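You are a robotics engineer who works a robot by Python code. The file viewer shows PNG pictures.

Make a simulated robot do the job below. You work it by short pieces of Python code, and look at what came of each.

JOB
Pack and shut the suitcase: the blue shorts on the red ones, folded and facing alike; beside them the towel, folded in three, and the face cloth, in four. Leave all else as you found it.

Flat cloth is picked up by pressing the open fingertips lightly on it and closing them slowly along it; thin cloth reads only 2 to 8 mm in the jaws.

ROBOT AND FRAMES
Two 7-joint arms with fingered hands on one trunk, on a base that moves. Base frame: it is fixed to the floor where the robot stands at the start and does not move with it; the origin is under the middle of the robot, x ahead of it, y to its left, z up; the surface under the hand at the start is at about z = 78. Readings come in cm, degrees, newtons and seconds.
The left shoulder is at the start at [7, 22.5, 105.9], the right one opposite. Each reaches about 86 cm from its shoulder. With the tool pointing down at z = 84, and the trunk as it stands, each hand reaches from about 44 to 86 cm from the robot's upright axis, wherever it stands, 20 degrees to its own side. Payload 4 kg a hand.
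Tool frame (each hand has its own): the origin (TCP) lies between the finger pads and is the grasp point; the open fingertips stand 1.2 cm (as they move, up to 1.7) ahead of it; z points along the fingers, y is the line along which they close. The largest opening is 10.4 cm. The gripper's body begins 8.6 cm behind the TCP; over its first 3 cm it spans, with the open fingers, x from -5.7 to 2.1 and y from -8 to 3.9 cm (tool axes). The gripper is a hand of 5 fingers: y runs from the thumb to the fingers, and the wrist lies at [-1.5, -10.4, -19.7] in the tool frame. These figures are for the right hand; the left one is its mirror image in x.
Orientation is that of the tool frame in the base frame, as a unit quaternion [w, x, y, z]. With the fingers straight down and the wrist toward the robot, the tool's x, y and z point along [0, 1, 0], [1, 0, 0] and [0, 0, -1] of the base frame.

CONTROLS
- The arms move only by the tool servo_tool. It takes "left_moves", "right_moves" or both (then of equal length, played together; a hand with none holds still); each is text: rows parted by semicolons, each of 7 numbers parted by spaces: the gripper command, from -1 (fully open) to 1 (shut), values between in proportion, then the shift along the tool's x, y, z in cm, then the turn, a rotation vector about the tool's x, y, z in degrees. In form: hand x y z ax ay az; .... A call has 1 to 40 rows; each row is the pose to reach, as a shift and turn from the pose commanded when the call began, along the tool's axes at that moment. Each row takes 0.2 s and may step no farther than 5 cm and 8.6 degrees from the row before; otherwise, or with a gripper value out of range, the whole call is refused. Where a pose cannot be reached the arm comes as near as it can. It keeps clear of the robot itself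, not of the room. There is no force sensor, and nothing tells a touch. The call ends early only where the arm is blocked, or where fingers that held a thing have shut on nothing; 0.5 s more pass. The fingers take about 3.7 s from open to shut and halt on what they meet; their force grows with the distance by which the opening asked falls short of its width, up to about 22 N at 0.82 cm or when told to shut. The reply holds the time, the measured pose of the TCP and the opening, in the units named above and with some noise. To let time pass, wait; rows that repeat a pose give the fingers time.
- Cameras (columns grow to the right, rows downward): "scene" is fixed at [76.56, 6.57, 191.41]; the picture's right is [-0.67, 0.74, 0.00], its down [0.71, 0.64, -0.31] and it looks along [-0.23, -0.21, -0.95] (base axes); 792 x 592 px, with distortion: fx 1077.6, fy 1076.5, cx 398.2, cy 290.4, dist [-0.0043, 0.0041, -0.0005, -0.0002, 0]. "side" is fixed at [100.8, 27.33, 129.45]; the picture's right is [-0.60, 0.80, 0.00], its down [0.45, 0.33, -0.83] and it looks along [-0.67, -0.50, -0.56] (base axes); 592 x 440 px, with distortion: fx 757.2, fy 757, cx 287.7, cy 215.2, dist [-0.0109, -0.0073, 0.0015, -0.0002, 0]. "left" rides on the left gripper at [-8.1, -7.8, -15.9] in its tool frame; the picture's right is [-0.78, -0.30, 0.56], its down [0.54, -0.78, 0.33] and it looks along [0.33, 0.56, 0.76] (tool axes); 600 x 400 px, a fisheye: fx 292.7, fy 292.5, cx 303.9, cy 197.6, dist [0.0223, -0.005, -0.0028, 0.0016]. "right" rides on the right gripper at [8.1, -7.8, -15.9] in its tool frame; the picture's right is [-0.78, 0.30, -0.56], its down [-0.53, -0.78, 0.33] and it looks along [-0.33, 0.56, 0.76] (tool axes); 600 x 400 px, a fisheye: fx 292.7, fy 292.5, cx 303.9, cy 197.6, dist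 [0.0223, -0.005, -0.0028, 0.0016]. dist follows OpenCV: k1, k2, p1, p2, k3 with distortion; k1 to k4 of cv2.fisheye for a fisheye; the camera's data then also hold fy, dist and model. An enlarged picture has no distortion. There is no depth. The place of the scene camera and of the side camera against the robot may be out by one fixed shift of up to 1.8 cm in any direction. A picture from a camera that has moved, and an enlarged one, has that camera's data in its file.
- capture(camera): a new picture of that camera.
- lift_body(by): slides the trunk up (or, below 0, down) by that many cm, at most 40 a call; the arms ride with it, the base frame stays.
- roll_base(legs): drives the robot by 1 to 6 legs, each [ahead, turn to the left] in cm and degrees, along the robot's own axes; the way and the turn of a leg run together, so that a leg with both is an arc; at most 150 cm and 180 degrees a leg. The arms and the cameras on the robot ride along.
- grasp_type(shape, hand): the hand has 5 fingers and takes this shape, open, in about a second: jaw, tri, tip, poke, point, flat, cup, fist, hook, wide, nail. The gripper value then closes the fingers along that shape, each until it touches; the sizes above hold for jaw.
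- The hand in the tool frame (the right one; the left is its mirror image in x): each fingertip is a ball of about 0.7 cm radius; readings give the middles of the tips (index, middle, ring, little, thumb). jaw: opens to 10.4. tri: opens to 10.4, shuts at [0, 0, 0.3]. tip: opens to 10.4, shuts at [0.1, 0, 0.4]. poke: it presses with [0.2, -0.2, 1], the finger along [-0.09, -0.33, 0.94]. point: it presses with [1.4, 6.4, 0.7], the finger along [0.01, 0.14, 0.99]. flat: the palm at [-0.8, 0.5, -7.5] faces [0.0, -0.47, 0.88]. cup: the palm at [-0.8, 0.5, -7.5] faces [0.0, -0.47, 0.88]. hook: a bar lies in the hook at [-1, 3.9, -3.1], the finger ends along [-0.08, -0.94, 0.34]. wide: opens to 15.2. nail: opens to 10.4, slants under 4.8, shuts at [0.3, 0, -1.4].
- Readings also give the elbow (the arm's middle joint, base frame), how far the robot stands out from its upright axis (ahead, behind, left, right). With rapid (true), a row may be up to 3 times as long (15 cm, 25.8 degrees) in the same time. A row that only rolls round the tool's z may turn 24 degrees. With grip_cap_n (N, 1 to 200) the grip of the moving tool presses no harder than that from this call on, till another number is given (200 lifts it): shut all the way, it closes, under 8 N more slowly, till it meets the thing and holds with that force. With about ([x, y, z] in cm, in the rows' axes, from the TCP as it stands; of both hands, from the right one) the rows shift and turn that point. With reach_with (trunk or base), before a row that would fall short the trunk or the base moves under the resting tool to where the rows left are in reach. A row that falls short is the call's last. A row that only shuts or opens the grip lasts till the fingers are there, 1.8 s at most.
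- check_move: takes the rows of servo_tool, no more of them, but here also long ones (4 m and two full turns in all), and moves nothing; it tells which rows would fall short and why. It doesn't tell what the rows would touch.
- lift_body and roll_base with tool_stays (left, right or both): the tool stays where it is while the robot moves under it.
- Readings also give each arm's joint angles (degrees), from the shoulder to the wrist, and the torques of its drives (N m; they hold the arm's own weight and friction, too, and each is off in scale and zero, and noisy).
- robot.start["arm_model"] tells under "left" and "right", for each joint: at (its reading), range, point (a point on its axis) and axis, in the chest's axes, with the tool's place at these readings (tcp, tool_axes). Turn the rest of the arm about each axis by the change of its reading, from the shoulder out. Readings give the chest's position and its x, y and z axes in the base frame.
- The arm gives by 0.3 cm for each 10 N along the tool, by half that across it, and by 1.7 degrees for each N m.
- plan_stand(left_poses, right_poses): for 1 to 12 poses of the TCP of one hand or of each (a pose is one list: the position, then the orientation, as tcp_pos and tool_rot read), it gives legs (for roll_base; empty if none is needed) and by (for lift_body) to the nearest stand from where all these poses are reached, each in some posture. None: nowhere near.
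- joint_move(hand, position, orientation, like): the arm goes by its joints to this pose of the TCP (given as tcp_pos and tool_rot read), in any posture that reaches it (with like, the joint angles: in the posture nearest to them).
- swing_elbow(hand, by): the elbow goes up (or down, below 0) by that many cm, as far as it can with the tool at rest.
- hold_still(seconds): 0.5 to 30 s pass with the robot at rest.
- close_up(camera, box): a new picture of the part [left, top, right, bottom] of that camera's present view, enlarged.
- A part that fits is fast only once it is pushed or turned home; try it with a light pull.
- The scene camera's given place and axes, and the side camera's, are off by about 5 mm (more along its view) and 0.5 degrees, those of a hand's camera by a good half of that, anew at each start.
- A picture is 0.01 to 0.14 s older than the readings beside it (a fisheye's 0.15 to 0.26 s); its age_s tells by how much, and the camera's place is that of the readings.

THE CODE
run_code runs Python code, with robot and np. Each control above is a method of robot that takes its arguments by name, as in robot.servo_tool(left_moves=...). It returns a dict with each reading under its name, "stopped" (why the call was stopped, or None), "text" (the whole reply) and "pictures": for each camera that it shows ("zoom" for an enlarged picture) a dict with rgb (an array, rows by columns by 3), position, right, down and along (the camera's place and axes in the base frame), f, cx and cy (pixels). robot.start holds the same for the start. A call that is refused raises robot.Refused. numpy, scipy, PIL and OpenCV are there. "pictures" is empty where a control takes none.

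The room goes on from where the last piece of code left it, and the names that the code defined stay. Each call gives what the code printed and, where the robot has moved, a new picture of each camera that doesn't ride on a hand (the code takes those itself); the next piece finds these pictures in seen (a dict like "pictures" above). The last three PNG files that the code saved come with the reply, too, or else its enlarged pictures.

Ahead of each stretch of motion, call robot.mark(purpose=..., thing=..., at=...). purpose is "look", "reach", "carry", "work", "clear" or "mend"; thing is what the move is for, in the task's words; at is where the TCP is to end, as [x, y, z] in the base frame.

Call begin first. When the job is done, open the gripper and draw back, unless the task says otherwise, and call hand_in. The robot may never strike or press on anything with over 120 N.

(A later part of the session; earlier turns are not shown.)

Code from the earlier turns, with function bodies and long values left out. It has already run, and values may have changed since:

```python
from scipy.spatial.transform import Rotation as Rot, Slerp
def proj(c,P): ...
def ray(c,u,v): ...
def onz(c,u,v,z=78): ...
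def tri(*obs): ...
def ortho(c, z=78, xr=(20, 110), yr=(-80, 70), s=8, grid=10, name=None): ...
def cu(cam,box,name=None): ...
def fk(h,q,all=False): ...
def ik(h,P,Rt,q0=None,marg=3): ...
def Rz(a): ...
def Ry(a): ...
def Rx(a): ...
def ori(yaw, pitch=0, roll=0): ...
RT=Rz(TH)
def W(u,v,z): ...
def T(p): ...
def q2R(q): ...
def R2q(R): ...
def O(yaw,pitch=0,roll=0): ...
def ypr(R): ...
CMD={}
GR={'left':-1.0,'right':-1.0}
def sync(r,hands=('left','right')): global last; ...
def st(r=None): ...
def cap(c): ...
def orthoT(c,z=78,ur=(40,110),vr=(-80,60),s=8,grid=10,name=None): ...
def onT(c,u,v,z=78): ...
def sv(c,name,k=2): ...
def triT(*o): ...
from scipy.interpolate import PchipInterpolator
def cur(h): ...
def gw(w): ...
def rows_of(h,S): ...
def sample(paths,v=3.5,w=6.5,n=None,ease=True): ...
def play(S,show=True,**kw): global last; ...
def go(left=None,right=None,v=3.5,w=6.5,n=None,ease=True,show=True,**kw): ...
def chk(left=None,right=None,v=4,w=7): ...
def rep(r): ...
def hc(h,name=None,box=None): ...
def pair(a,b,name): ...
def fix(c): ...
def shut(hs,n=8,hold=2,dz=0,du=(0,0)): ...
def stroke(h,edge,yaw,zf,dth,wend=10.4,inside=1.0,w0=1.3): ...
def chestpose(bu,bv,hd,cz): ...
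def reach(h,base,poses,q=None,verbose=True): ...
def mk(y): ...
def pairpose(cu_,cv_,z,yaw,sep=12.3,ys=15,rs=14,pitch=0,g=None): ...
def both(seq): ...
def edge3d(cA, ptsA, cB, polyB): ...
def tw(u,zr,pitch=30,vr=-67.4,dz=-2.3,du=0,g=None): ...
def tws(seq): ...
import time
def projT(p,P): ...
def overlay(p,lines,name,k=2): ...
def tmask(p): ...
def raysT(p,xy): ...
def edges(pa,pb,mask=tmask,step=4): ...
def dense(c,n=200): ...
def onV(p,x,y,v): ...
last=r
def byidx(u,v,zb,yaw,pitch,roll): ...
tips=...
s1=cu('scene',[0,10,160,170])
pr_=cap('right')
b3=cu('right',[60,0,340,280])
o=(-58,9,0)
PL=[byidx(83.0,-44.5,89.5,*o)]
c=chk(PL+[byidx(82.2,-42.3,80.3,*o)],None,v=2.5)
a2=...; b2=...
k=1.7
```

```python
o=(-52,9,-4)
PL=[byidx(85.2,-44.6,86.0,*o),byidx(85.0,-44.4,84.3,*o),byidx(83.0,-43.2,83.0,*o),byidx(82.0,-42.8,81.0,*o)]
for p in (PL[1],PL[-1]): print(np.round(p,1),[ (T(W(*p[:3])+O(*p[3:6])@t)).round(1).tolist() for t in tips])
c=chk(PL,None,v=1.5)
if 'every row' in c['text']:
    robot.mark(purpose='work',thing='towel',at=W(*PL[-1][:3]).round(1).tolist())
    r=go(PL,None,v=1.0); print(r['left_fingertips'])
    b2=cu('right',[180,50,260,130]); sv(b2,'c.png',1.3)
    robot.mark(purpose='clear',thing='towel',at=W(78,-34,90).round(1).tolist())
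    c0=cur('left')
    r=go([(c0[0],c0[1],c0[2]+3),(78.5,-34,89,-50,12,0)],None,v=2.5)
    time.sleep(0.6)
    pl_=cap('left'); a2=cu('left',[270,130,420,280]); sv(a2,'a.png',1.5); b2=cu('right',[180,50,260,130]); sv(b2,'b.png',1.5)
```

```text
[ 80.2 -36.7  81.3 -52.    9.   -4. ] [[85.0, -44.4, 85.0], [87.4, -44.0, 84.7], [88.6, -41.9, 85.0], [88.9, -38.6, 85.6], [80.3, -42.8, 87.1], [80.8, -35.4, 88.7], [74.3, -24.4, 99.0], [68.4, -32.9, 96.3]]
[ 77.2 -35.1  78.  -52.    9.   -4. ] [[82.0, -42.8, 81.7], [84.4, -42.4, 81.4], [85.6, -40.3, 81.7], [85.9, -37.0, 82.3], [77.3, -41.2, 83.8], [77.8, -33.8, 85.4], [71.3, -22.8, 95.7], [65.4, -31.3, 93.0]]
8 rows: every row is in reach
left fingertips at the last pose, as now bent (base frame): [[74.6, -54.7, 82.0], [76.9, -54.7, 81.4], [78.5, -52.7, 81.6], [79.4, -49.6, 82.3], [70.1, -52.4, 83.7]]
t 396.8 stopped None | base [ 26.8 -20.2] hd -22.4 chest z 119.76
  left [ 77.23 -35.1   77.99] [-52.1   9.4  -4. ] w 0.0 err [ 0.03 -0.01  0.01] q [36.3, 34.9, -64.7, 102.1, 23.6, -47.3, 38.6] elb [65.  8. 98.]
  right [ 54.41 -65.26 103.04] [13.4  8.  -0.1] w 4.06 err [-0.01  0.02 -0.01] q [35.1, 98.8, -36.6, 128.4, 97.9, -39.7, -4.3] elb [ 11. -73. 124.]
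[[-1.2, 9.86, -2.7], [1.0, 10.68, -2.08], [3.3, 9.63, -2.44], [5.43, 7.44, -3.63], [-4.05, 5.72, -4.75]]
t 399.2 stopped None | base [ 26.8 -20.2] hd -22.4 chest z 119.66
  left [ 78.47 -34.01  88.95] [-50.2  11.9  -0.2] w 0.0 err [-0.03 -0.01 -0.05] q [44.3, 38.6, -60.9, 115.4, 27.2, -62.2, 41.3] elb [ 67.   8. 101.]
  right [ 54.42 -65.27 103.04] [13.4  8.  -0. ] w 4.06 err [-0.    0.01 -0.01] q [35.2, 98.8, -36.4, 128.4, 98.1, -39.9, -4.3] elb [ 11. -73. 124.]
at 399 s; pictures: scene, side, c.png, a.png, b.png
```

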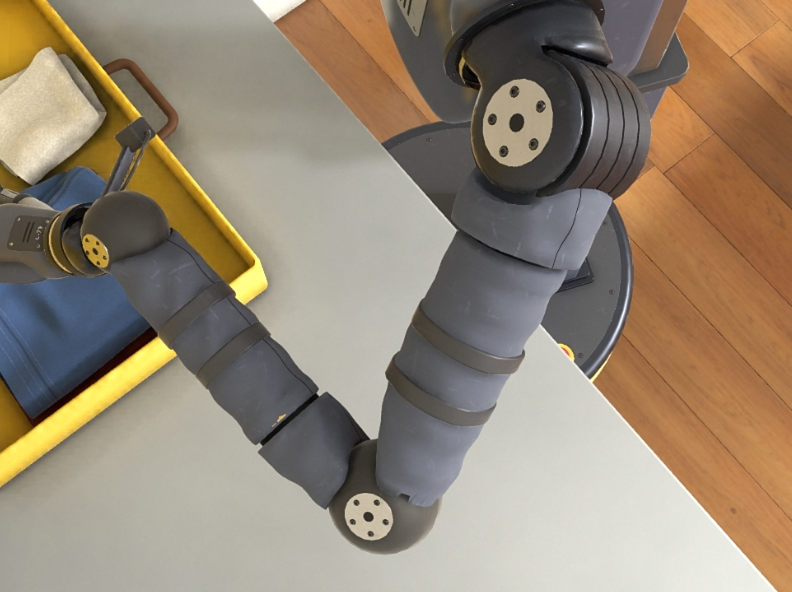

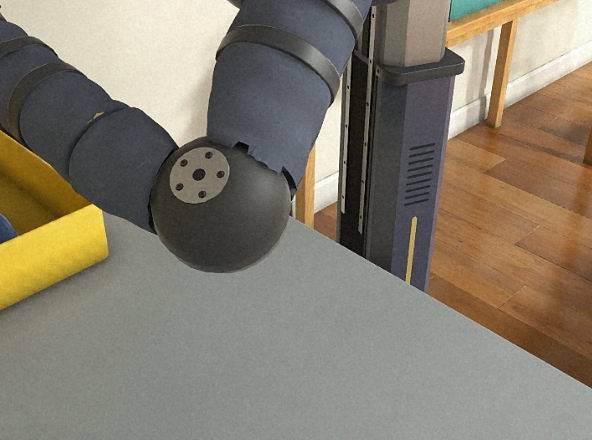

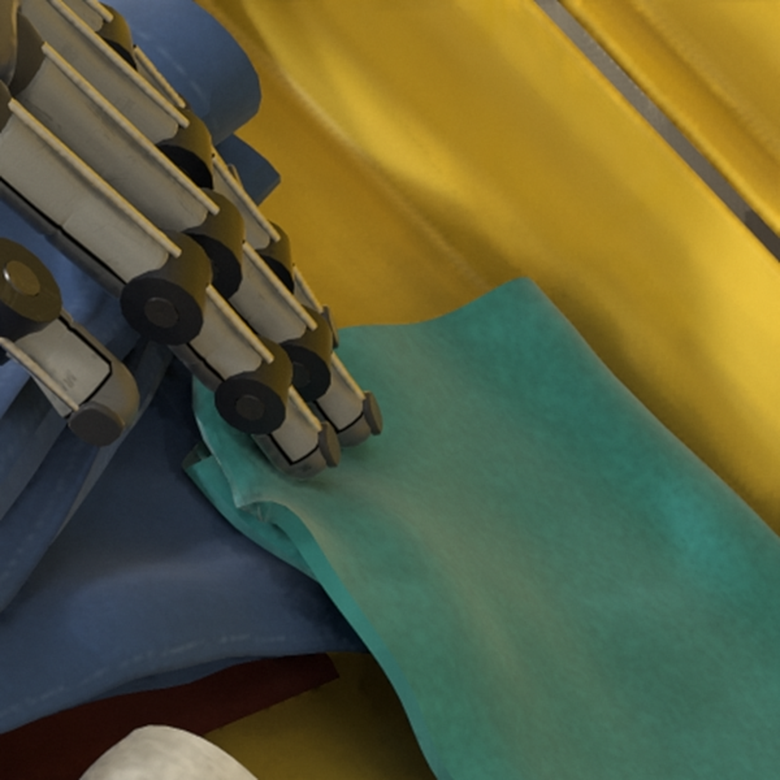

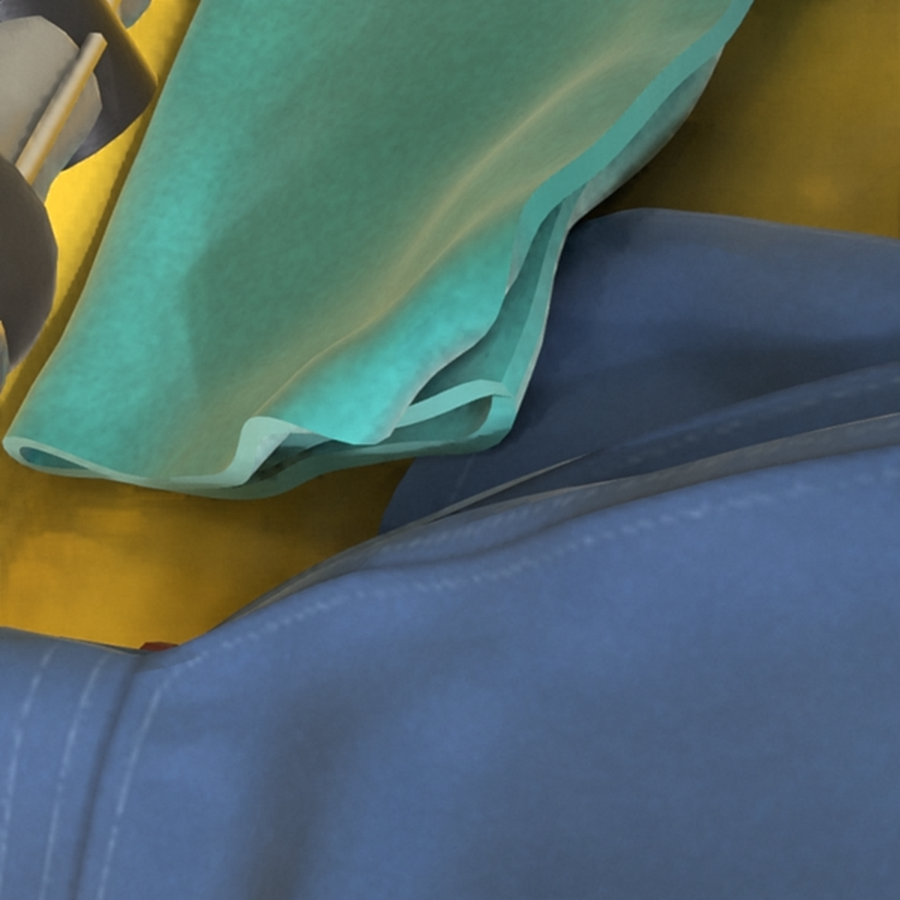

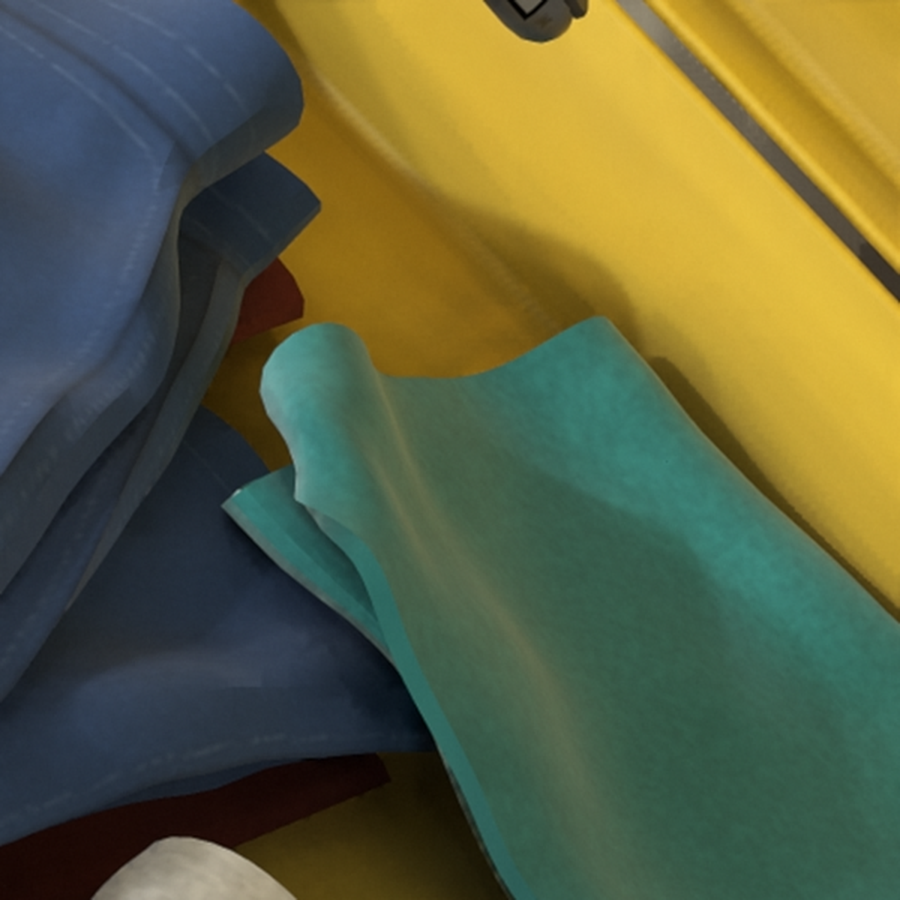

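```python
HU,HZ,VL=96.4,86.0,-19.8
def lidpose(th,r,n,v,phi,psi=0):
    t=np.radians(th); er=np.array([-np.cos(t),0,np.sin(t)]); en=np.array([np.sin(t),0,np.cos(t)])
    p=np.array([HU,v,HZ])+r*er+n*en
    Rl=Rot.from_rotvec([0,t,0]).as_matrix()
    assert np.allclose(Rl@[0,0,1],en)
    return p, RT@Rl@RT.T@O(-90+psi,phi,0)
def reachR(h,base,poses,q=None):
    c,Rc_=chestpose(*base); q=np.array(q if q is not None else last[h+'_joint angles'],float)
    for p,R in poses:
        for _ in range(3): q,e=ik(h,Rc_.T@(W(*p)-c),Rc_.T@R,q)
        F=fk(h,q,True)[2]
        print('  ',np.round(p,1),'e',round(e,1),q.round(0),'elb',T(c+Rc_@F[3]).round(0),'wrist',T(W(*p)+R@np.array([1.5,-10.4,-19.7])).round(0),'cam',T(W(*p)+R@np.array([-8.1,-7.8,-15.9])).round(0))
for cz in (119.7,):
  for psi0 in (0,20):
    print(cz,psi0)
    P=[lidpose(th,23,1.3,-22,np.interp(th,[0,105],[52,102]),np.interp(th,[0,105],[10,psi0])) for th in (5,20,35,50,65,80,95,105)]
    reachR('left',(26.8,-20.2,-22.4,cz),P)
print([ (j['range']) for j in robot.start['arm_model']['left']['joints']] if 'joints' in robot.start['arm_model']['left'] else robot.start['arm_model']['left'].keys())
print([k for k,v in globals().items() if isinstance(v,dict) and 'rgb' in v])
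```

```text
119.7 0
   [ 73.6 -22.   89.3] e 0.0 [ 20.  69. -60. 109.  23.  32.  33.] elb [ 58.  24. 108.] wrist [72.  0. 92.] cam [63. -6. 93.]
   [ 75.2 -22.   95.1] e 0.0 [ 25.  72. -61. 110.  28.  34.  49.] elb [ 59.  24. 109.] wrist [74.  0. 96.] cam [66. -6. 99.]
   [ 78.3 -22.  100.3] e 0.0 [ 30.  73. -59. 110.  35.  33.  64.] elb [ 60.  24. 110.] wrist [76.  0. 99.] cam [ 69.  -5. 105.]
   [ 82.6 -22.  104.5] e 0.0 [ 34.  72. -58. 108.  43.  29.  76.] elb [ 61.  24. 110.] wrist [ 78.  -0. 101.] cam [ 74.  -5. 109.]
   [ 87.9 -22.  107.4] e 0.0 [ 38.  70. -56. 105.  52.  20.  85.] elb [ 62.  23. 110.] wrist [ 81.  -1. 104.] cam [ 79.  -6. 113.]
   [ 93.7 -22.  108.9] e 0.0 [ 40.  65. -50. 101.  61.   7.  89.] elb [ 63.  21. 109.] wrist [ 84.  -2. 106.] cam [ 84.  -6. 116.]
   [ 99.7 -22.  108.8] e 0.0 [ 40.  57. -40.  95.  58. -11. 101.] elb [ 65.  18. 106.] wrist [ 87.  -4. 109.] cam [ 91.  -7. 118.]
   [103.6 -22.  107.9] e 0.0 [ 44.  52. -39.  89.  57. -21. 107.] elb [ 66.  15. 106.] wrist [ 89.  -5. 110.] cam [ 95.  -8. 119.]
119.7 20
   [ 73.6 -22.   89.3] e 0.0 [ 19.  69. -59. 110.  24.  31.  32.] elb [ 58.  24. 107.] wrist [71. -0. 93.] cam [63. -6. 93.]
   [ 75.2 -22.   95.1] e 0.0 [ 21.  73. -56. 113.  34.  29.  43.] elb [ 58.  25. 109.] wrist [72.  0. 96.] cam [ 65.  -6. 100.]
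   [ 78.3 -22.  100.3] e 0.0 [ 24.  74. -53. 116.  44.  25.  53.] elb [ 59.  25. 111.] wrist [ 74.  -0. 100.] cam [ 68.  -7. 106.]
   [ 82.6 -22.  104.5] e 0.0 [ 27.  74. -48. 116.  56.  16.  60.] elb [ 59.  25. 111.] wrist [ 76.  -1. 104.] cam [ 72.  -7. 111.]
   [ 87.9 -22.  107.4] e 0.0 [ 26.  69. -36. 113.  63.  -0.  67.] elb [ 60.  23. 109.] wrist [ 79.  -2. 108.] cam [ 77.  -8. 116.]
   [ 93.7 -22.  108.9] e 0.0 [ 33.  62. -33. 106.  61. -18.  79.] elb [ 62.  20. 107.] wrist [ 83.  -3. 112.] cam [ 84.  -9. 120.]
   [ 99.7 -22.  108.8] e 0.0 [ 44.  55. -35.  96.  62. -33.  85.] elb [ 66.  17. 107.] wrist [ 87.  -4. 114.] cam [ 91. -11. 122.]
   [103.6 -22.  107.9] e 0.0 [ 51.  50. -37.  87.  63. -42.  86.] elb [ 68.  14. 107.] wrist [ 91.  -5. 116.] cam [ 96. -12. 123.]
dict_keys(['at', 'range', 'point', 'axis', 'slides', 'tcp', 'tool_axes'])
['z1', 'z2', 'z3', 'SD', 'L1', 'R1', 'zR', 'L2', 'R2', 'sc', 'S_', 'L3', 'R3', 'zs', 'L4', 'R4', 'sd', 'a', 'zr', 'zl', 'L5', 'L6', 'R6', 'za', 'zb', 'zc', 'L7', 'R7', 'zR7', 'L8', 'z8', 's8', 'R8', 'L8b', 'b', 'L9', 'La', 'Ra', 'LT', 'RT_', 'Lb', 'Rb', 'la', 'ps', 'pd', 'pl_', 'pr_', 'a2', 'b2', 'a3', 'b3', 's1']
at 399 s; pictures: none, as the robot has not moved
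```

```python
from scipy.spatial.transform import Slerp, RotationSpline
def sampleR(h,wps,v=3.0,w=6.5,ease=True):
    P=[T(CMD[h][0])]+[np.array(x[0],float) for x in wps]; Rs=[CMD[h][1]]+[x[1] for x in wps]; G=[GR[h]]+[x[2] for x in wps]
    seg=[max(np.linalg.norm(P[i+1]-P[i])/v,np.degrees(Rot.from_matrix(Rs[i].T@Rs[i+1]).magnitude())/w,abs(G[i+1]-G[i])/0.12,0.05) for i in range(len(wps))]
    k=np.r_[0,np.cumsum(seg)]; N=int(np.ceil(k[-1]*1.15+1)) if ease else int(np.ceil(k[-1]))
    sp=np.ones(N)
    if ease and N>=4: sp[0]=0.45;sp[-1]=0.35;sp[1]=0.85;sp[-2]=0.75
    tt=np.minimum(np.cumsum(sp)/sp.sum()*k[-1],k[-1])
    return list(zip(PchipInterpolator(k,np.array(P))(tt),Slerp(k,Rot.from_matrix(np.array(Rs)))(tt).as_matrix(),PchipInterpolator(k,G)(tt)))
def rowsR(h,S):
    p0,R0_=CMD[h]
    return '; '.join('%.3f %.3f %.3f %.3f %.3f %.3f %.3f'%(np.clip(g,-1,1),*(R0_.T@(W(*p)-p0)),*Rot.from_matrix(R0_.T@R).as_rotvec(degrees=True)) for p,R,g in S)
def chkR(h,S):
    idx=np.unique(np.linspace(0,len(S)-1,min(len(S),40)).round().astype(int))
    r=robot.check_move(**{h+'_moves':rowsR(h,[S[i] for i in idx])}); print(len(S),'rows',r['text'][:400]); return 'every row' in r['text']
def playR(h,S,**kw):
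    global last
    for i0 in range(0,len(S),40):
        s=S[i0:i0+40]; r=robot.servo_tool(**{h+'_moves':rowsR(h,s)},**kw); last=r
        CMD[h]=(W(*s[-1][0]),s[-1][1]); GR[h]=float(s[-1][2])
        e=T(r[h+'_tcp_pos'])-s[-1][0]
        if r['stopped'] or np.linalg.norm(e)>1.2:
            print('!!',r['stopped'],r['text'][:500]); sync(r,[h]); break
    print('t',r['t'],T(r[h+'_tcp_pos']).round(2),'err',e.round(2),'rot err',np.degrees(Rot.from_matrix(q2R(r[h+'_tool_rot']).T@s[-1][1]).magnitude()).round(1),'w',r[h+'_gripper_width'],'q',r[h+'_joint angles'],'tq',r[h+'_joint torques'],'elb',T(r[h+'_elbow']).round(0))
    return r
def tipsT(h,r=None):
    r=r or last; return np.array([T(np.array(r[h+'_tcp_pos'])+q2R(r[h+'_tool_rot'])@np.array(t)) for t in r[h+'_fingertips']])
robot.mark(purpose='reach',thing='suitcase lid',at=W(103.6,-22,107.9).round(1).tolist())
r=robot.grasp_type(shape='jaw',hand='left'); last=r; GR['left']=-1.0
pA,RA=lidpose(105,23,1.3,-11,102,8)
Rmid=Slerp([0,1],Rot.from_matrix([CMD['left'][1],RA]))([0.35,0.8]).as_matrix()
S=sampleR('left',[((83,-23,99),Rmid[0],gw(8)),((94,-13,106.5),Rmid[1],gw(5))],v=3.2)
if chkR('left',S):
    r=playR('left',S)
    pl_=cap('left'); pr_=cap('right'); sv(pl_,'a.png'); sv(pr_,'b.png')
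```

```text
16 rows every row is in reach
left fingertips at the last pose, as now bent (base frame): [[96.7, -28.2, 106.7], [97.1, -27.6, 105.1], [97.0, -26.5, 103.8], [97.0, -24.0, 103.2], [85.8, -27.3, 107.2]]
t 403.8 [ 93.96 -13.04 106.46] err [-0.04 -0.04 -0.04] rot err 0.3 w 4.96 q [27.6, 76.0, -29.4, 105.8, 84.8, -22.5, 69.0] tq [10.57, 13.51, 9.05, 1.26, -0.2, 1.04, -0.05] elb [ 59.  25. 113.]
at 404 s; pictures: scene, side, a.png, b.png
```

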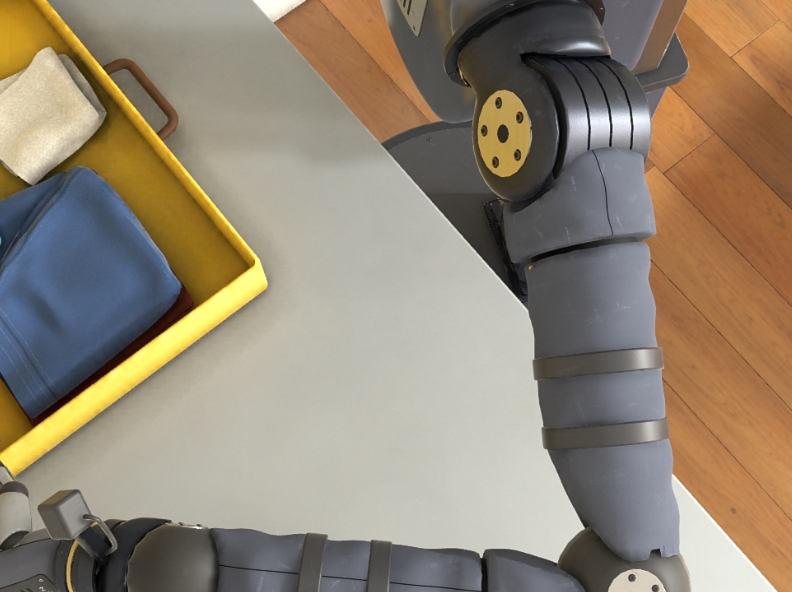

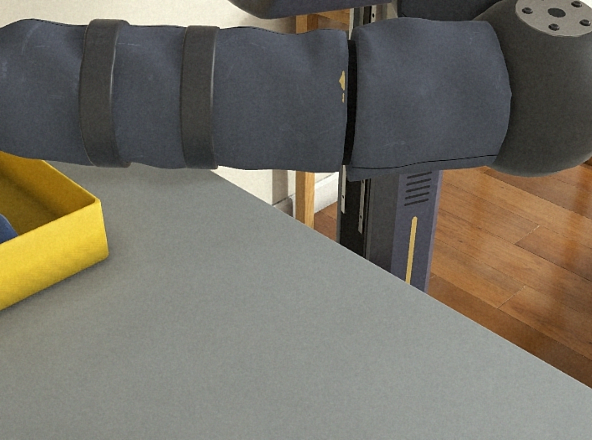

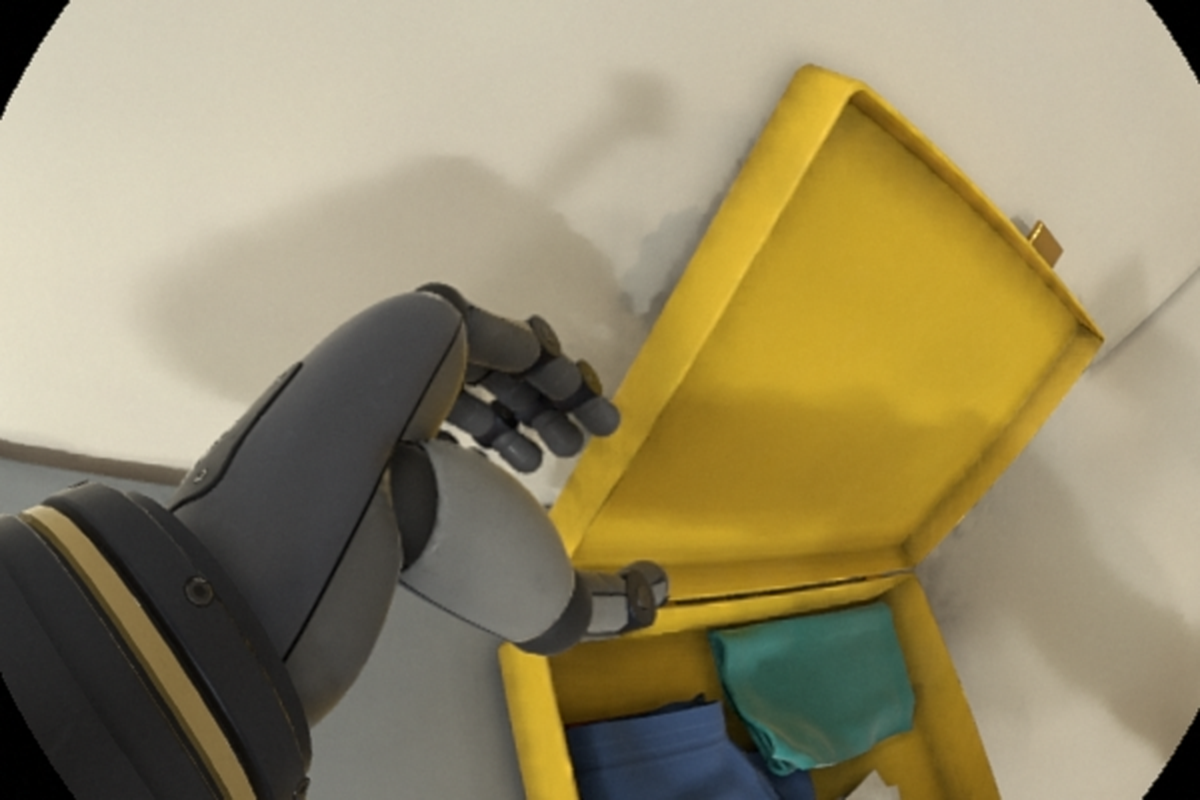

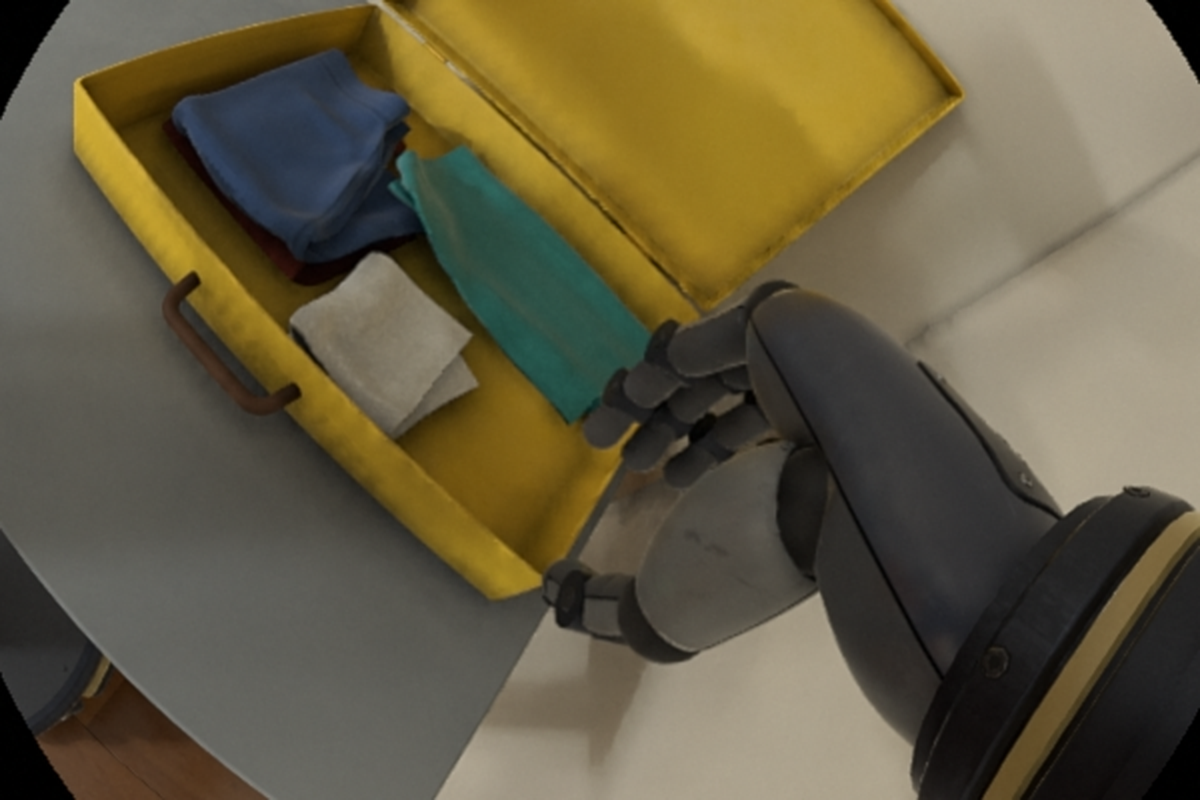

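```python
def vline(obs):
    A=[];b=[]
    for p,pts in obs:
        C=T(p['position'])
        for x,y in pts:
            d=raysT(p,[(x/2,y/2)])[0]; n=np.array([-d[1],d[0]]); n/=np.linalg.norm(n); A.append(n); b.append(n@C[:2])
    return np.linalg.lstsq(np.array(A),np.array(b),rcond=None)[0]
print('room corner',vline([(pl_,[(1110,352),(1150,315),(1195,272)]),(pr_,[(930,324),(1050,252),(1195,153)])]))
print('lid right corner',triT((pl_,1103/2,340/2),(pr_,963/2,95/2)))
print('case far right corner',triT((pl_,914/2,573/2),(pr_,700/2,316/2)))
a2=cu('left',[360,10,460,110]); a3=cu('left',[230,220,370,360]); sv(a2,'a.png',1.5); sv(a3,'b.png',1.5)
for nm,x,y in [('top back',808,65),('top rim',858,84),('mid back',700,240),('mid rim',760,250),('low back',570,478),('low rim',600,510)]:
    print(nm,onV(pl_,x/2,y/2,-19.8).round(1))
print('table far edge',[onT(pl_,x/2,y/2,78.1).round(1) for x,y in [(10,458),(170,485)]],'wall foot',[onT(pl_,x/2,y/2,78.1).round(1) for x,y in [(10,442),(170,469)]])
print('case left wall top',[onT(pl_,x/2,y/2,85.8).round(1) for x,y in [(548,660),(575,790)]],[onT(fix(seen['scene']),x,y,85.8).round(1) for x,y in [(10,452),(255,262)]])
```

```text
room corner [109.65221658 -92.94120957]
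lid right corner (array([105.67, -71.82, 120.06]), array([0.22, 0.22]))
case far right corner (array([ 96.28, -71.57,  85.04]), array([0.08, 0.08]))
top back [108.5 -19.8 119.6]
top rim [105.1 -19.8 120.4]
mid back [106.8 -19.8 109.7]
mid rim [103.2 -19.8 112.2]
low back [102.8 -19.8  93.7]
low rim [ 99.3 -19.8  96. ]
table far edge [array([108.5,  19.9,  78.1]), array([108.3,   5.7,  78.1])] wall foot [array([109.8,  20.3,  78.1]), array([109.6,   6. ,  78.1])]
case left wall top [array([ 93.4, -20. ,  85.8]), array([ 84.6, -19.8,  85.8])] [array([ 91.9, -19.8,  85.8]), array([ 61.3, -20.5,  85.8])]
at 404 s; pictures: a.png, b.png
```

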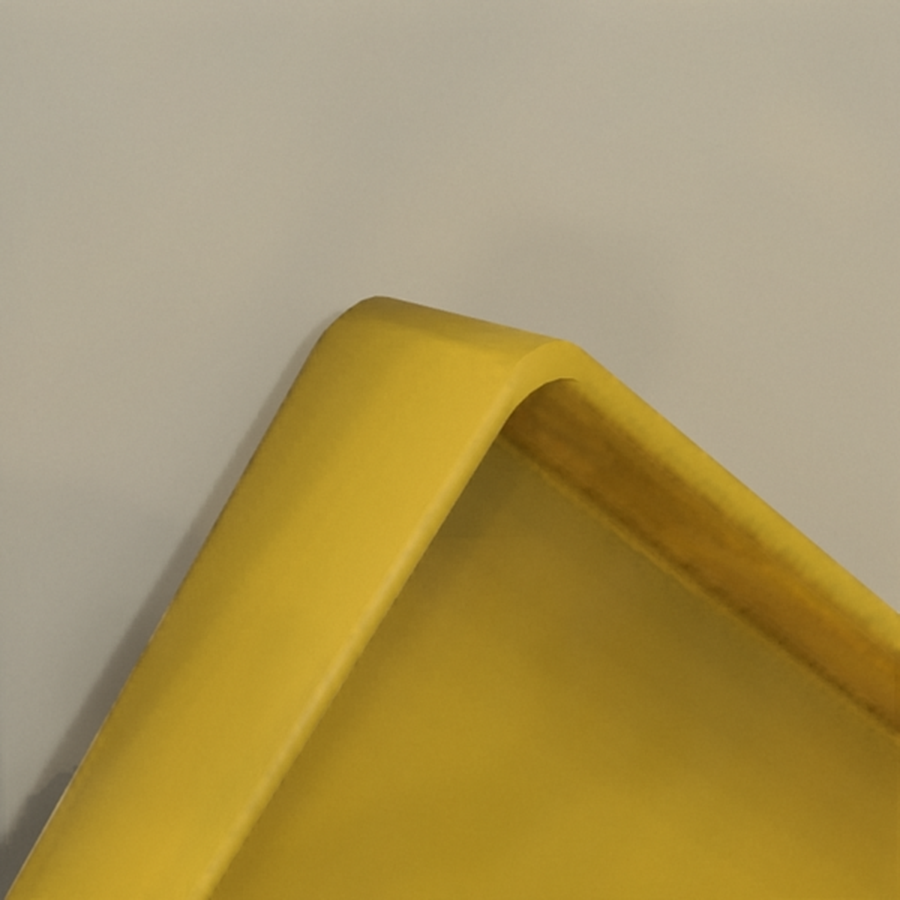

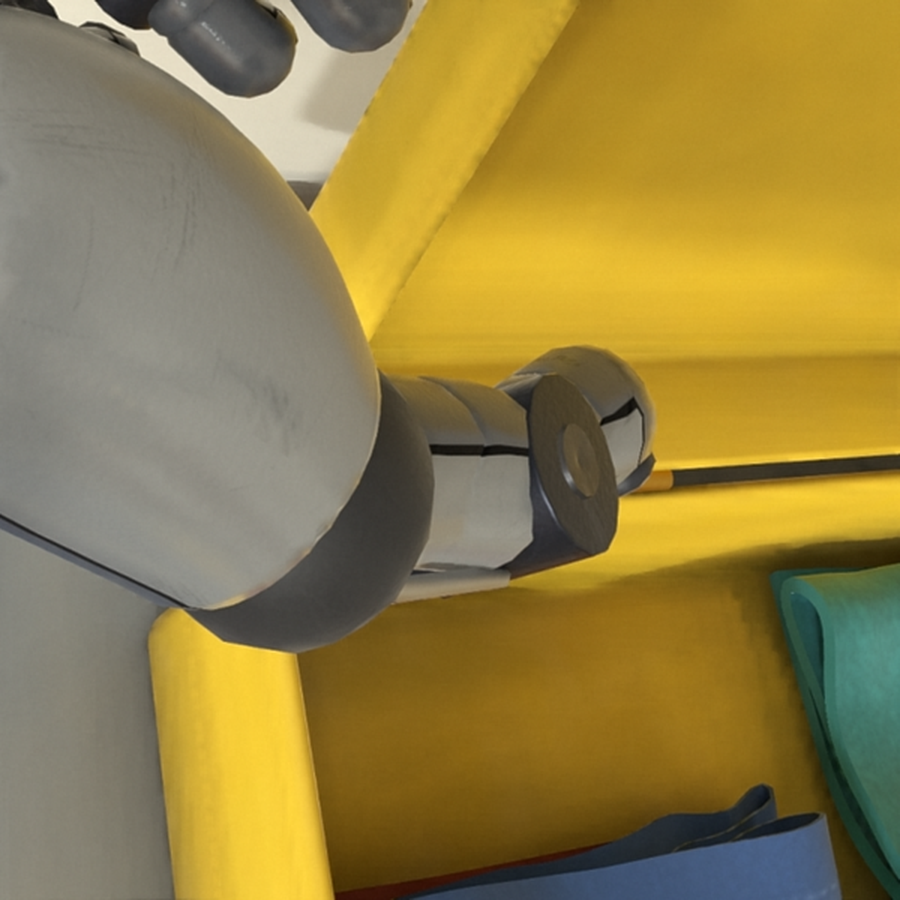

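```python
HU,HZ=96.8,85.35
def cage(th,r,vt,phi,psi=6,dn=5.85,nt=-0.55):
    p,R=lidpose(th,r,nt,vt,phi,psi); d=dn/np.sin(np.radians(phi))
    return (T(W(*p)-R@np.array([0,-d/2,0.28])),R,gw(d-1.4))
def lidco(P,th):
    t=np.radians(th); d=np.array(P)-[HU,0,HZ]; return np.round([d@[-np.cos(t),0,np.sin(t)],d@[np.sin(t),0,np.cos(t)],P[1]],1)
def showcage(c,th):
    d=(1-c[2])/2*10.4+1.4
    tp=np.array([[-0.6,d/2,0.4],[1.1,d/2,0.4],[2.75,d/2,0],[4.3,d/2,-1.4],[0,-d/2,0.28]])
    print(th,c[0].round(1),round(d-1.4,1),[lidco(T(W(*c[0])+c[1]@t),th).tolist() for t in tp],'max u',max(T(W(*c[0])+c[1]@t)[0] for t in tp).round(1))
ARC=[(103.5,21.5,-23.7,108),(95,24,-22.6,92),(85,27,-21.7,76),(70,29.5,-21.5,68),(55,30,-21.5,65),(40,30,-21.5,62),(25,30,-21.4,60),(12,30,-21.4,58),(7,30,-21.3,58)]
for a_ in ARC: showcage(cage(*a_),a_[0])
print(gw(5),gw(10.4),gw(0))
reachR('left',(26.8,-20.2,-22.4,119.7),[cage(*a_)[:2] for a_ in ARC])
pre=cage(103.5,21.5,-18.5,108,dn=6.5,nt=-1.2); ing=cage(103.5,21.5,-23.8,108,dn=6.3,nt=-1.0)
S=sampleR('left',[pre],v=2.2)
if chkR('left',sampleR('left',[pre,ing]+[cage(*a_) for a_ in ARC],v=3)):
    r=playR('left',S)
    pl_=cap('left'); sv(pl_,'a.png'); a2=cu('left',[230,150,390,310]); sv(a2,'b.png',1.5)
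    print(tipsT('left').round(1))
```

```text
103.5 [104.1 -22.5 105.8] 4.8 [[22.3, 5.3, -22.0], [20.6, 5.3, -21.8], [19.0, 5.2, -21.3], [17.6, 4.8, -19.8], [21.5, -0.6, -23.7]] max u 107.2
95 [101.3 -22.2 109.1] 4.5 [[24.6, 5.3, -22.6], [22.9, 5.3, -22.4], [21.3, 5.3, -21.8], [19.9, 5.2, -20.3], [24.0, -0.6, -22.6]] max u 104.2
85 [ 96.9 -22.2 112.4] 4.6 [[27.4, 5.3, -23.3], [25.7, 5.3, -23.2], [24.1, 5.4, -22.6], [22.7, 5.7, -21.1], [27.0, -0.6, -21.7]] max u 100.5
70 [ 89.1 -22.4 113.8] 4.9 [[29.8, 5.3, -24.0], [28.1, 5.3, -23.8], [26.5, 5.4, -23.3], [25.1, 5.9, -21.9], [29.5, -0.6, -21.5]] max u 93.8
55 [ 81.7 -22.6 111.3] 5.1 [[30.3, 5.2, -24.4], [28.6, 5.2, -24.2], [27.0, 5.4, -23.7], [25.6, 6.0, -22.2], [30.0, -0.6, -21.5]] max u 87.0
40 [ 75.5 -22.8 106.5] 5.2 [[30.3, 5.2, -24.8], [28.6, 5.2, -24.6], [27.0, 5.4, -24.1], [25.6, 6.1, -22.7], [30.0, -0.6, -21.5]] max u 81.1
25 [ 70.8 -22.8 100.2] 5.4 [[30.2, 5.2, -24.9], [28.5, 5.2, -24.7], [26.9, 5.4, -24.2], [25.5, 6.1, -22.9], [30.0, -0.6, -21.4]] max u 76.3
12 [ 68.1 -23.   94. ] 5.5 [[30.2, 5.2, -25.2], [28.5, 5.2, -25.0], [26.9, 5.4, -24.5], [25.5, 6.2, -23.2], [30.0, -0.6, -21.4]] max u 73.2
7 [ 67.5 -22.9  91.5] 5.5 [[30.2, 5.2, -25.1], [28.5, 5.2, -24.9], [26.9, 5.4, -24.4], [25.5, 6.2, -23.1], [30.0, -0.6, -21.3]] max u 72.3
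0.03846153846153855 -1.0 1.0
   [104.1 -22.5 105.8] e 0.0 [ 36.  41. -22.  90.  42. -35. 100.] elb [ 65.  11. 100.] wrist [ 89.  -7. 110.] cam [ 94. -11. 118.]
   [101.3 -22.2 109.1] e 0.0 [ 34.  40. -13.  87.  79. -37.  58.] elb [ 65.  11. 100.] wrist [ 90.  -3. 111.] cam [ 94.  -8. 119.]
   [ 96.9 -22.2 112.4] e 0.0 [ 36.  37.  -6.  84.  98. -52.  33.] elb [ 65.  10. 100.] wrist [ 92.  -0. 113.] cam [ 92.  -6. 122.]
   [ 89.1 -22.4 113.8] e 0.0 [ 28.  38.  -0.  98. 102. -55.  23.] elb [63. 11. 98.] wrist [ 87.  -0. 114.] cam [ 84.  -6. 123.]
   [ 81.7 -22.6 111.3] e 0.0 [ 15.  35.   6. 111. 102. -53.   9.] elb [57. 12. 94.] wrist [ 80.  -0. 111.] cam [ 76.  -6. 119.]
   [ 75.5 -22.8 106.5] e 0.0 [  3.  30.  10. 120. 103. -55. -11.] elb [51. 12. 91.] wrist [ 75.  -0. 107.] cam [ 68.  -6. 113.]
   [ 70.8 -22.8 100.2] e 0.0 [ -9.  23.  12. 123. 104. -58. -37.] elb [44. 11. 89.] wrist [ 70.  -1. 101.] cam [ 62.  -6. 106.]
   [ 68.1 -23.   94. ] e 0.0 [-16.  17.  12. 121. 105. -62. -62.] elb [39. 10. 89.] wrist [68. -1. 96.] cam [59. -6. 98.]
   [ 67.5 -22.9  91.5] e 0.0 [-18.  14.  12. 118. 106. -64. -72.] elb [38.  9. 89.] wrist [67. -1. 93.] cam [58. -6. 94.]
30 rows every row is in reach
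left fingertips at the last pose, as now bent (base frame): [[62.8, -34.9, 94.0], [64.5, -35.0, 93.8], [66.1, -34.8, 93.9], [67.9, -33.9, 94.4], [62.9, -31.3, 88.5]]
t 405.6 [103.76 -17.24 105.95] err [ 0.   -0.06  0.02] rot err 0.3 w 5.28 q [34.8, 52.5, -26.7, 91.7, 51.7, -27.9, 100.9] tq [13.31, 10.95, 7.87, 3.26, -0.21, 1.22, -0.06] elb [ 64.  17. 104.]
[[107.1 -16.6 105.9]
 [106.8 -16.5 104.2]
 [106.4 -15.9 102.6]
 [105.9 -14.5 101.3]
 [100.7 -18.5 106.6]]
at 406 s; pictures: scene, side, a.png, b.png
```

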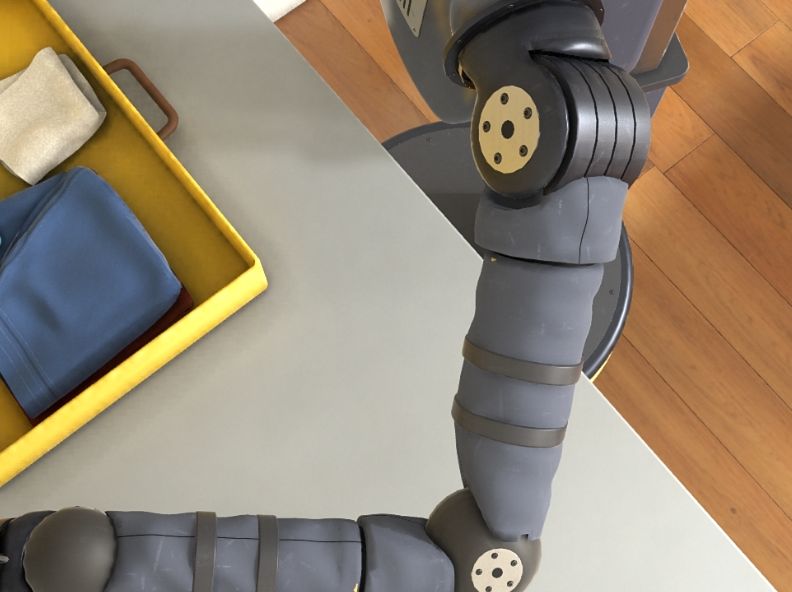

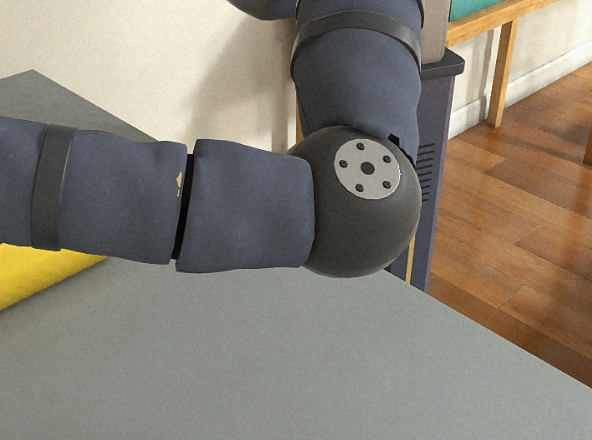

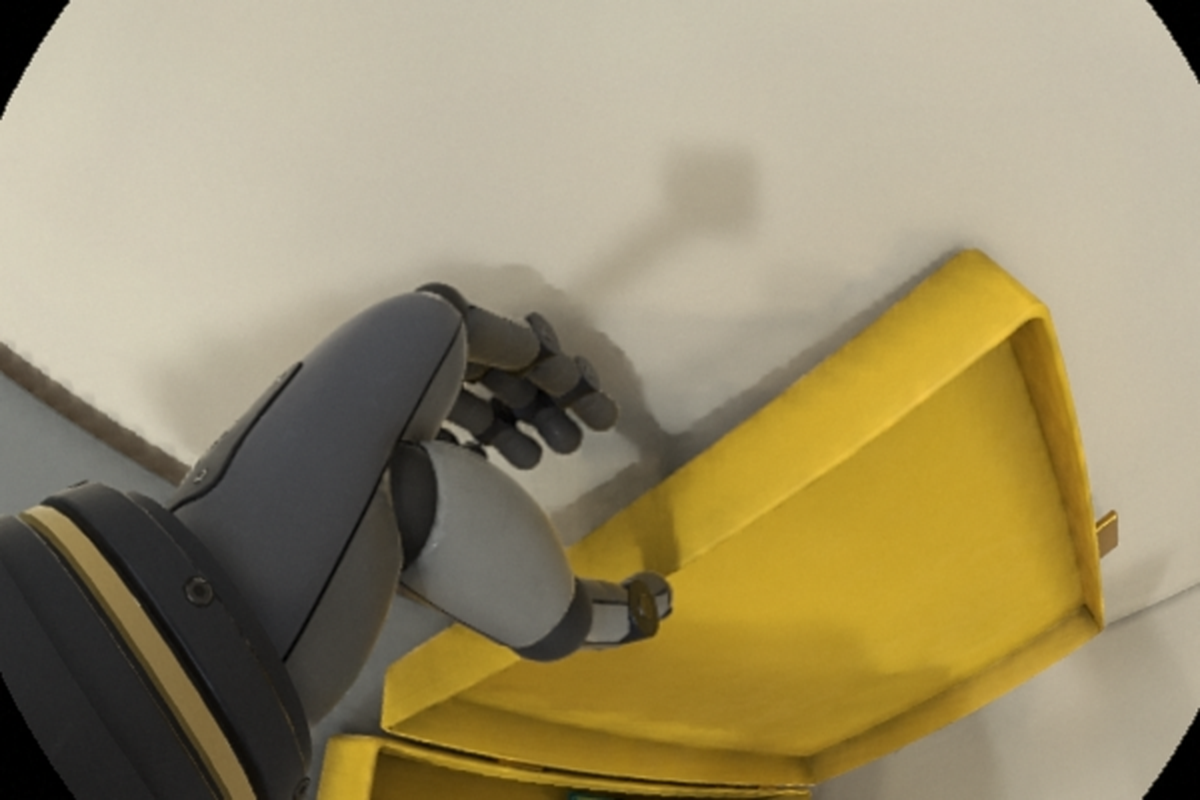

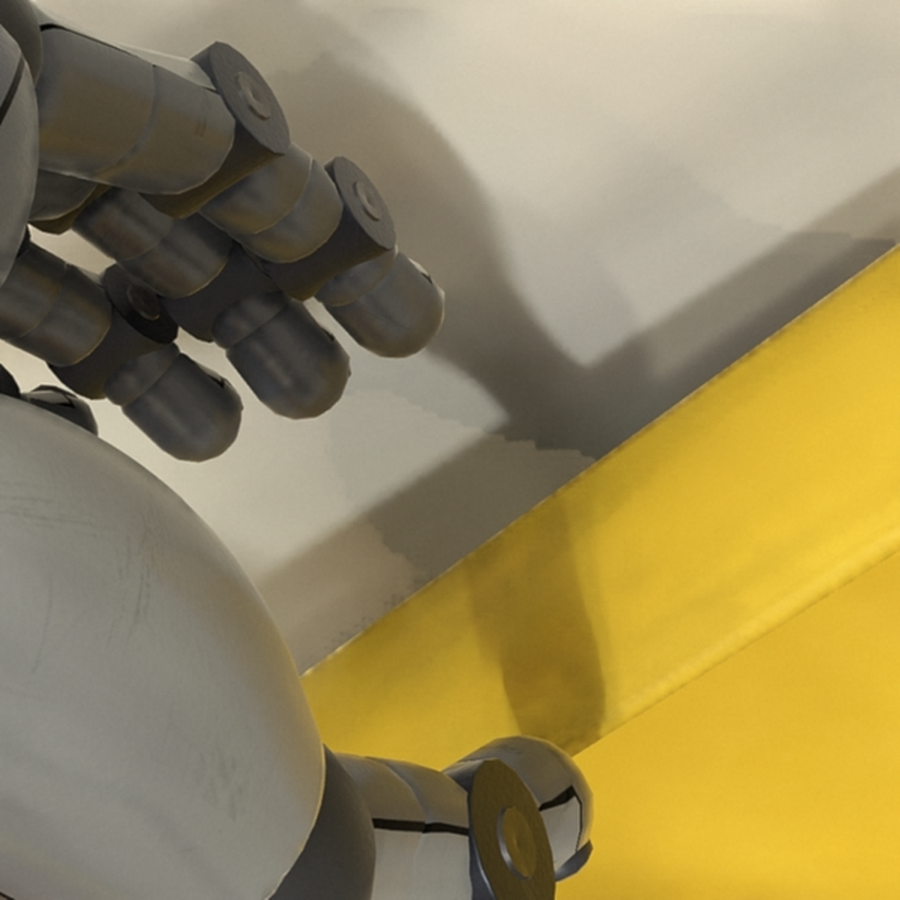

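```python
for v_ in (-19.8,-20.3):
  print(v_,'back',[onV(pl_,x/2,y/2,v_).round(1).tolist() for x,y in [(950,260),(800,378),(670,472),(575,543),(390,668)]])
  print(v_,'rim',[onV(pl_,x/2,y/2,v_).round(1).tolist() for x,y in [(1010,335),(850,452),(700,555),(500,668),(395,725)]])
print(T(pl_['position']))
print('case top left far',onV(pl_,380/2,738/2,-19.8).round(1),onV(pl_,373/2,795/2,-19.8).round(1),'bottom',onV(pl_,328/2,742/2,-19.8).round(1))
a3=cu('left',[150,300,330,400]); sv(a3,'a.png',1.6)
```

```text
-19.8 back [[108.9, -19.8, 118.5], [107.4, -19.8, 112.1], [106.1, -19.8, 106.2], [104.7, -19.8, 101.1], [100.7, -19.8, 85.7]]
-19.8 rim [[105.0, -19.8, 119.0], [103.8, -19.8, 113.2], [102.3, -19.8, 107.5], [99.8, -19.8, 96.9], [97.3, -19.8, 87.8]]
-20.3 back [[109.4, -20.3, 118.5], [107.9, -20.3, 111.9], [106.5, -20.3, 105.8], [105.1, -20.3, 100.5], [101.0, -20.3, 84.6]]
-20.3 rim [[105.4, -20.3, 119.1], [104.1, -20.3, 113.0], [102.6, -20.3, 107.1], [100.0, -20.3, 96.2], [97.4, -20.3, 86.7]]
[ 93.94347349  -5.37184217 117.97      ]
case top left far [ 96.5 -19.8  86.2] [ 93.2 -19.8  86.5] bottom [ 95.9 -19.8  78.1]
at 406 s; pictures: a.png
```

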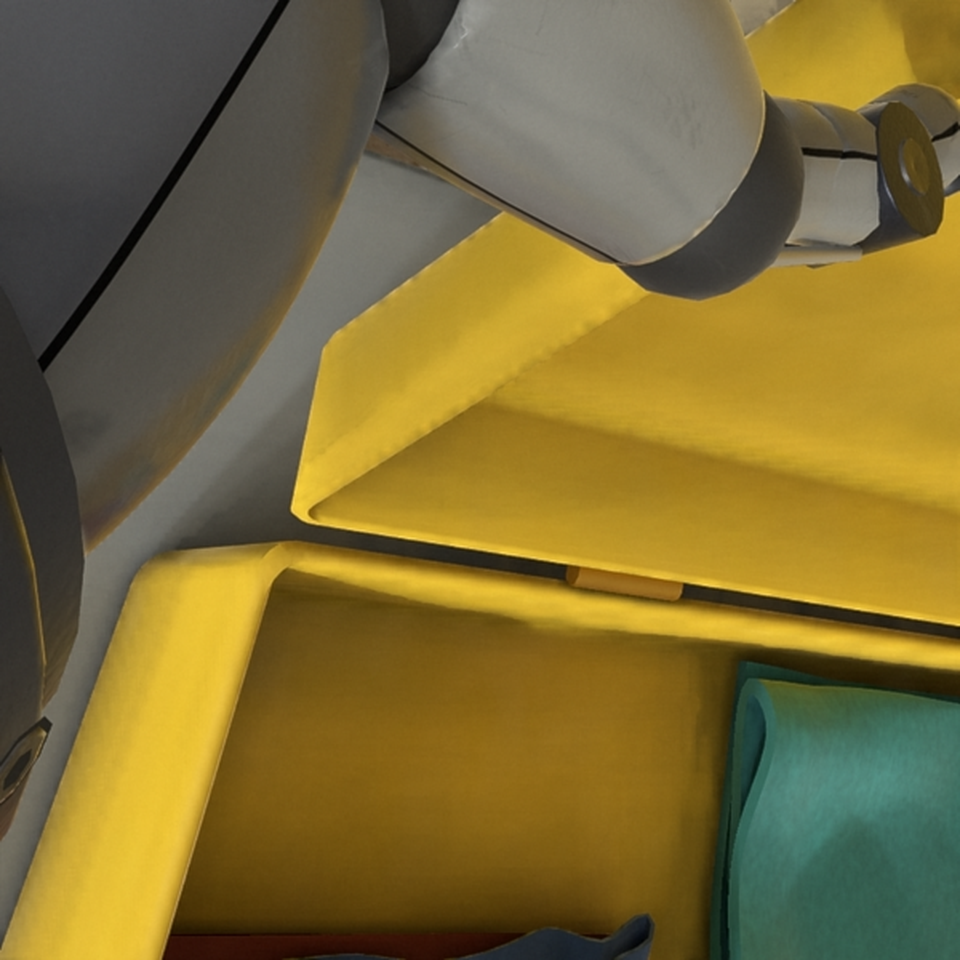

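```python
ing0=cage(103.5,21.5,-20.5,108,dn=6.5,nt=-0.9); ing=cage(103.5,21.5,-23.9,108,dn=6.4,nt=-0.8)
r=playR('left',sampleR('left',[ing0,ing],v=1.2),grip_cap_n=8)
a2=cu('left',[230,150,390,310]); sv(a2,'b.png',1.2)
robot.mark(purpose='work',thing='suitcase lid',at=W(*cage(4.3,30,-21.3,58)[0]).round(1).tolist())
r=playR('left',sampleR('left',[cage(*a_) for a_ in ARC[1:4]],v=1.8,w=5))
pl_=cap('left'); pr_=cap('right'); sv(pl_,'a.png'); sv(pr_,'c.png'); print(tipsT('left').round(1),r['left_fingertips'])
```

```text
t 407.3 [104.08 -22.71 105.78] err [-0.02 -0.11 -0.07] rot err 0.3 w 5.28 q [38.0, 43.2, -26.9, 90.0, 41.6, -32.7, 104.2] tq [15.14, 9.02, 7.26, 4.03, -0.43, 1.03, 0.03] elb [ 66.  12. 101.]
t 410.8 [ 89.07 -22.46 113.79] err [-0.   -0.04 -0.04] rot err 0.3 w 4.98 q [31.7, 51.8, -16.2, 97.4, 119.1, -40.6, 15.4] tq [13.1, 10.6, 7.91, 3.29, 0.52, 0.76, 0.0] elb [ 63.  17. 103.]
[[ 91.4 -24.1 115.1]
 [ 92.2 -23.9 113.5]
 [ 92.8 -23.3 112.2]
 [ 93.9 -22.1 111. ]
 [ 86.  -21.5 112.7]] [[-0.63, 3.06, 0.44], [1.15, 3.24, 0.39], [2.69, 3.14, -0.08], [4.31, 3.37, -1.24], [0.05, -3.34, 0.3]]
at 411 s; pictures: scene, side, b.png, a.png, c.png
```

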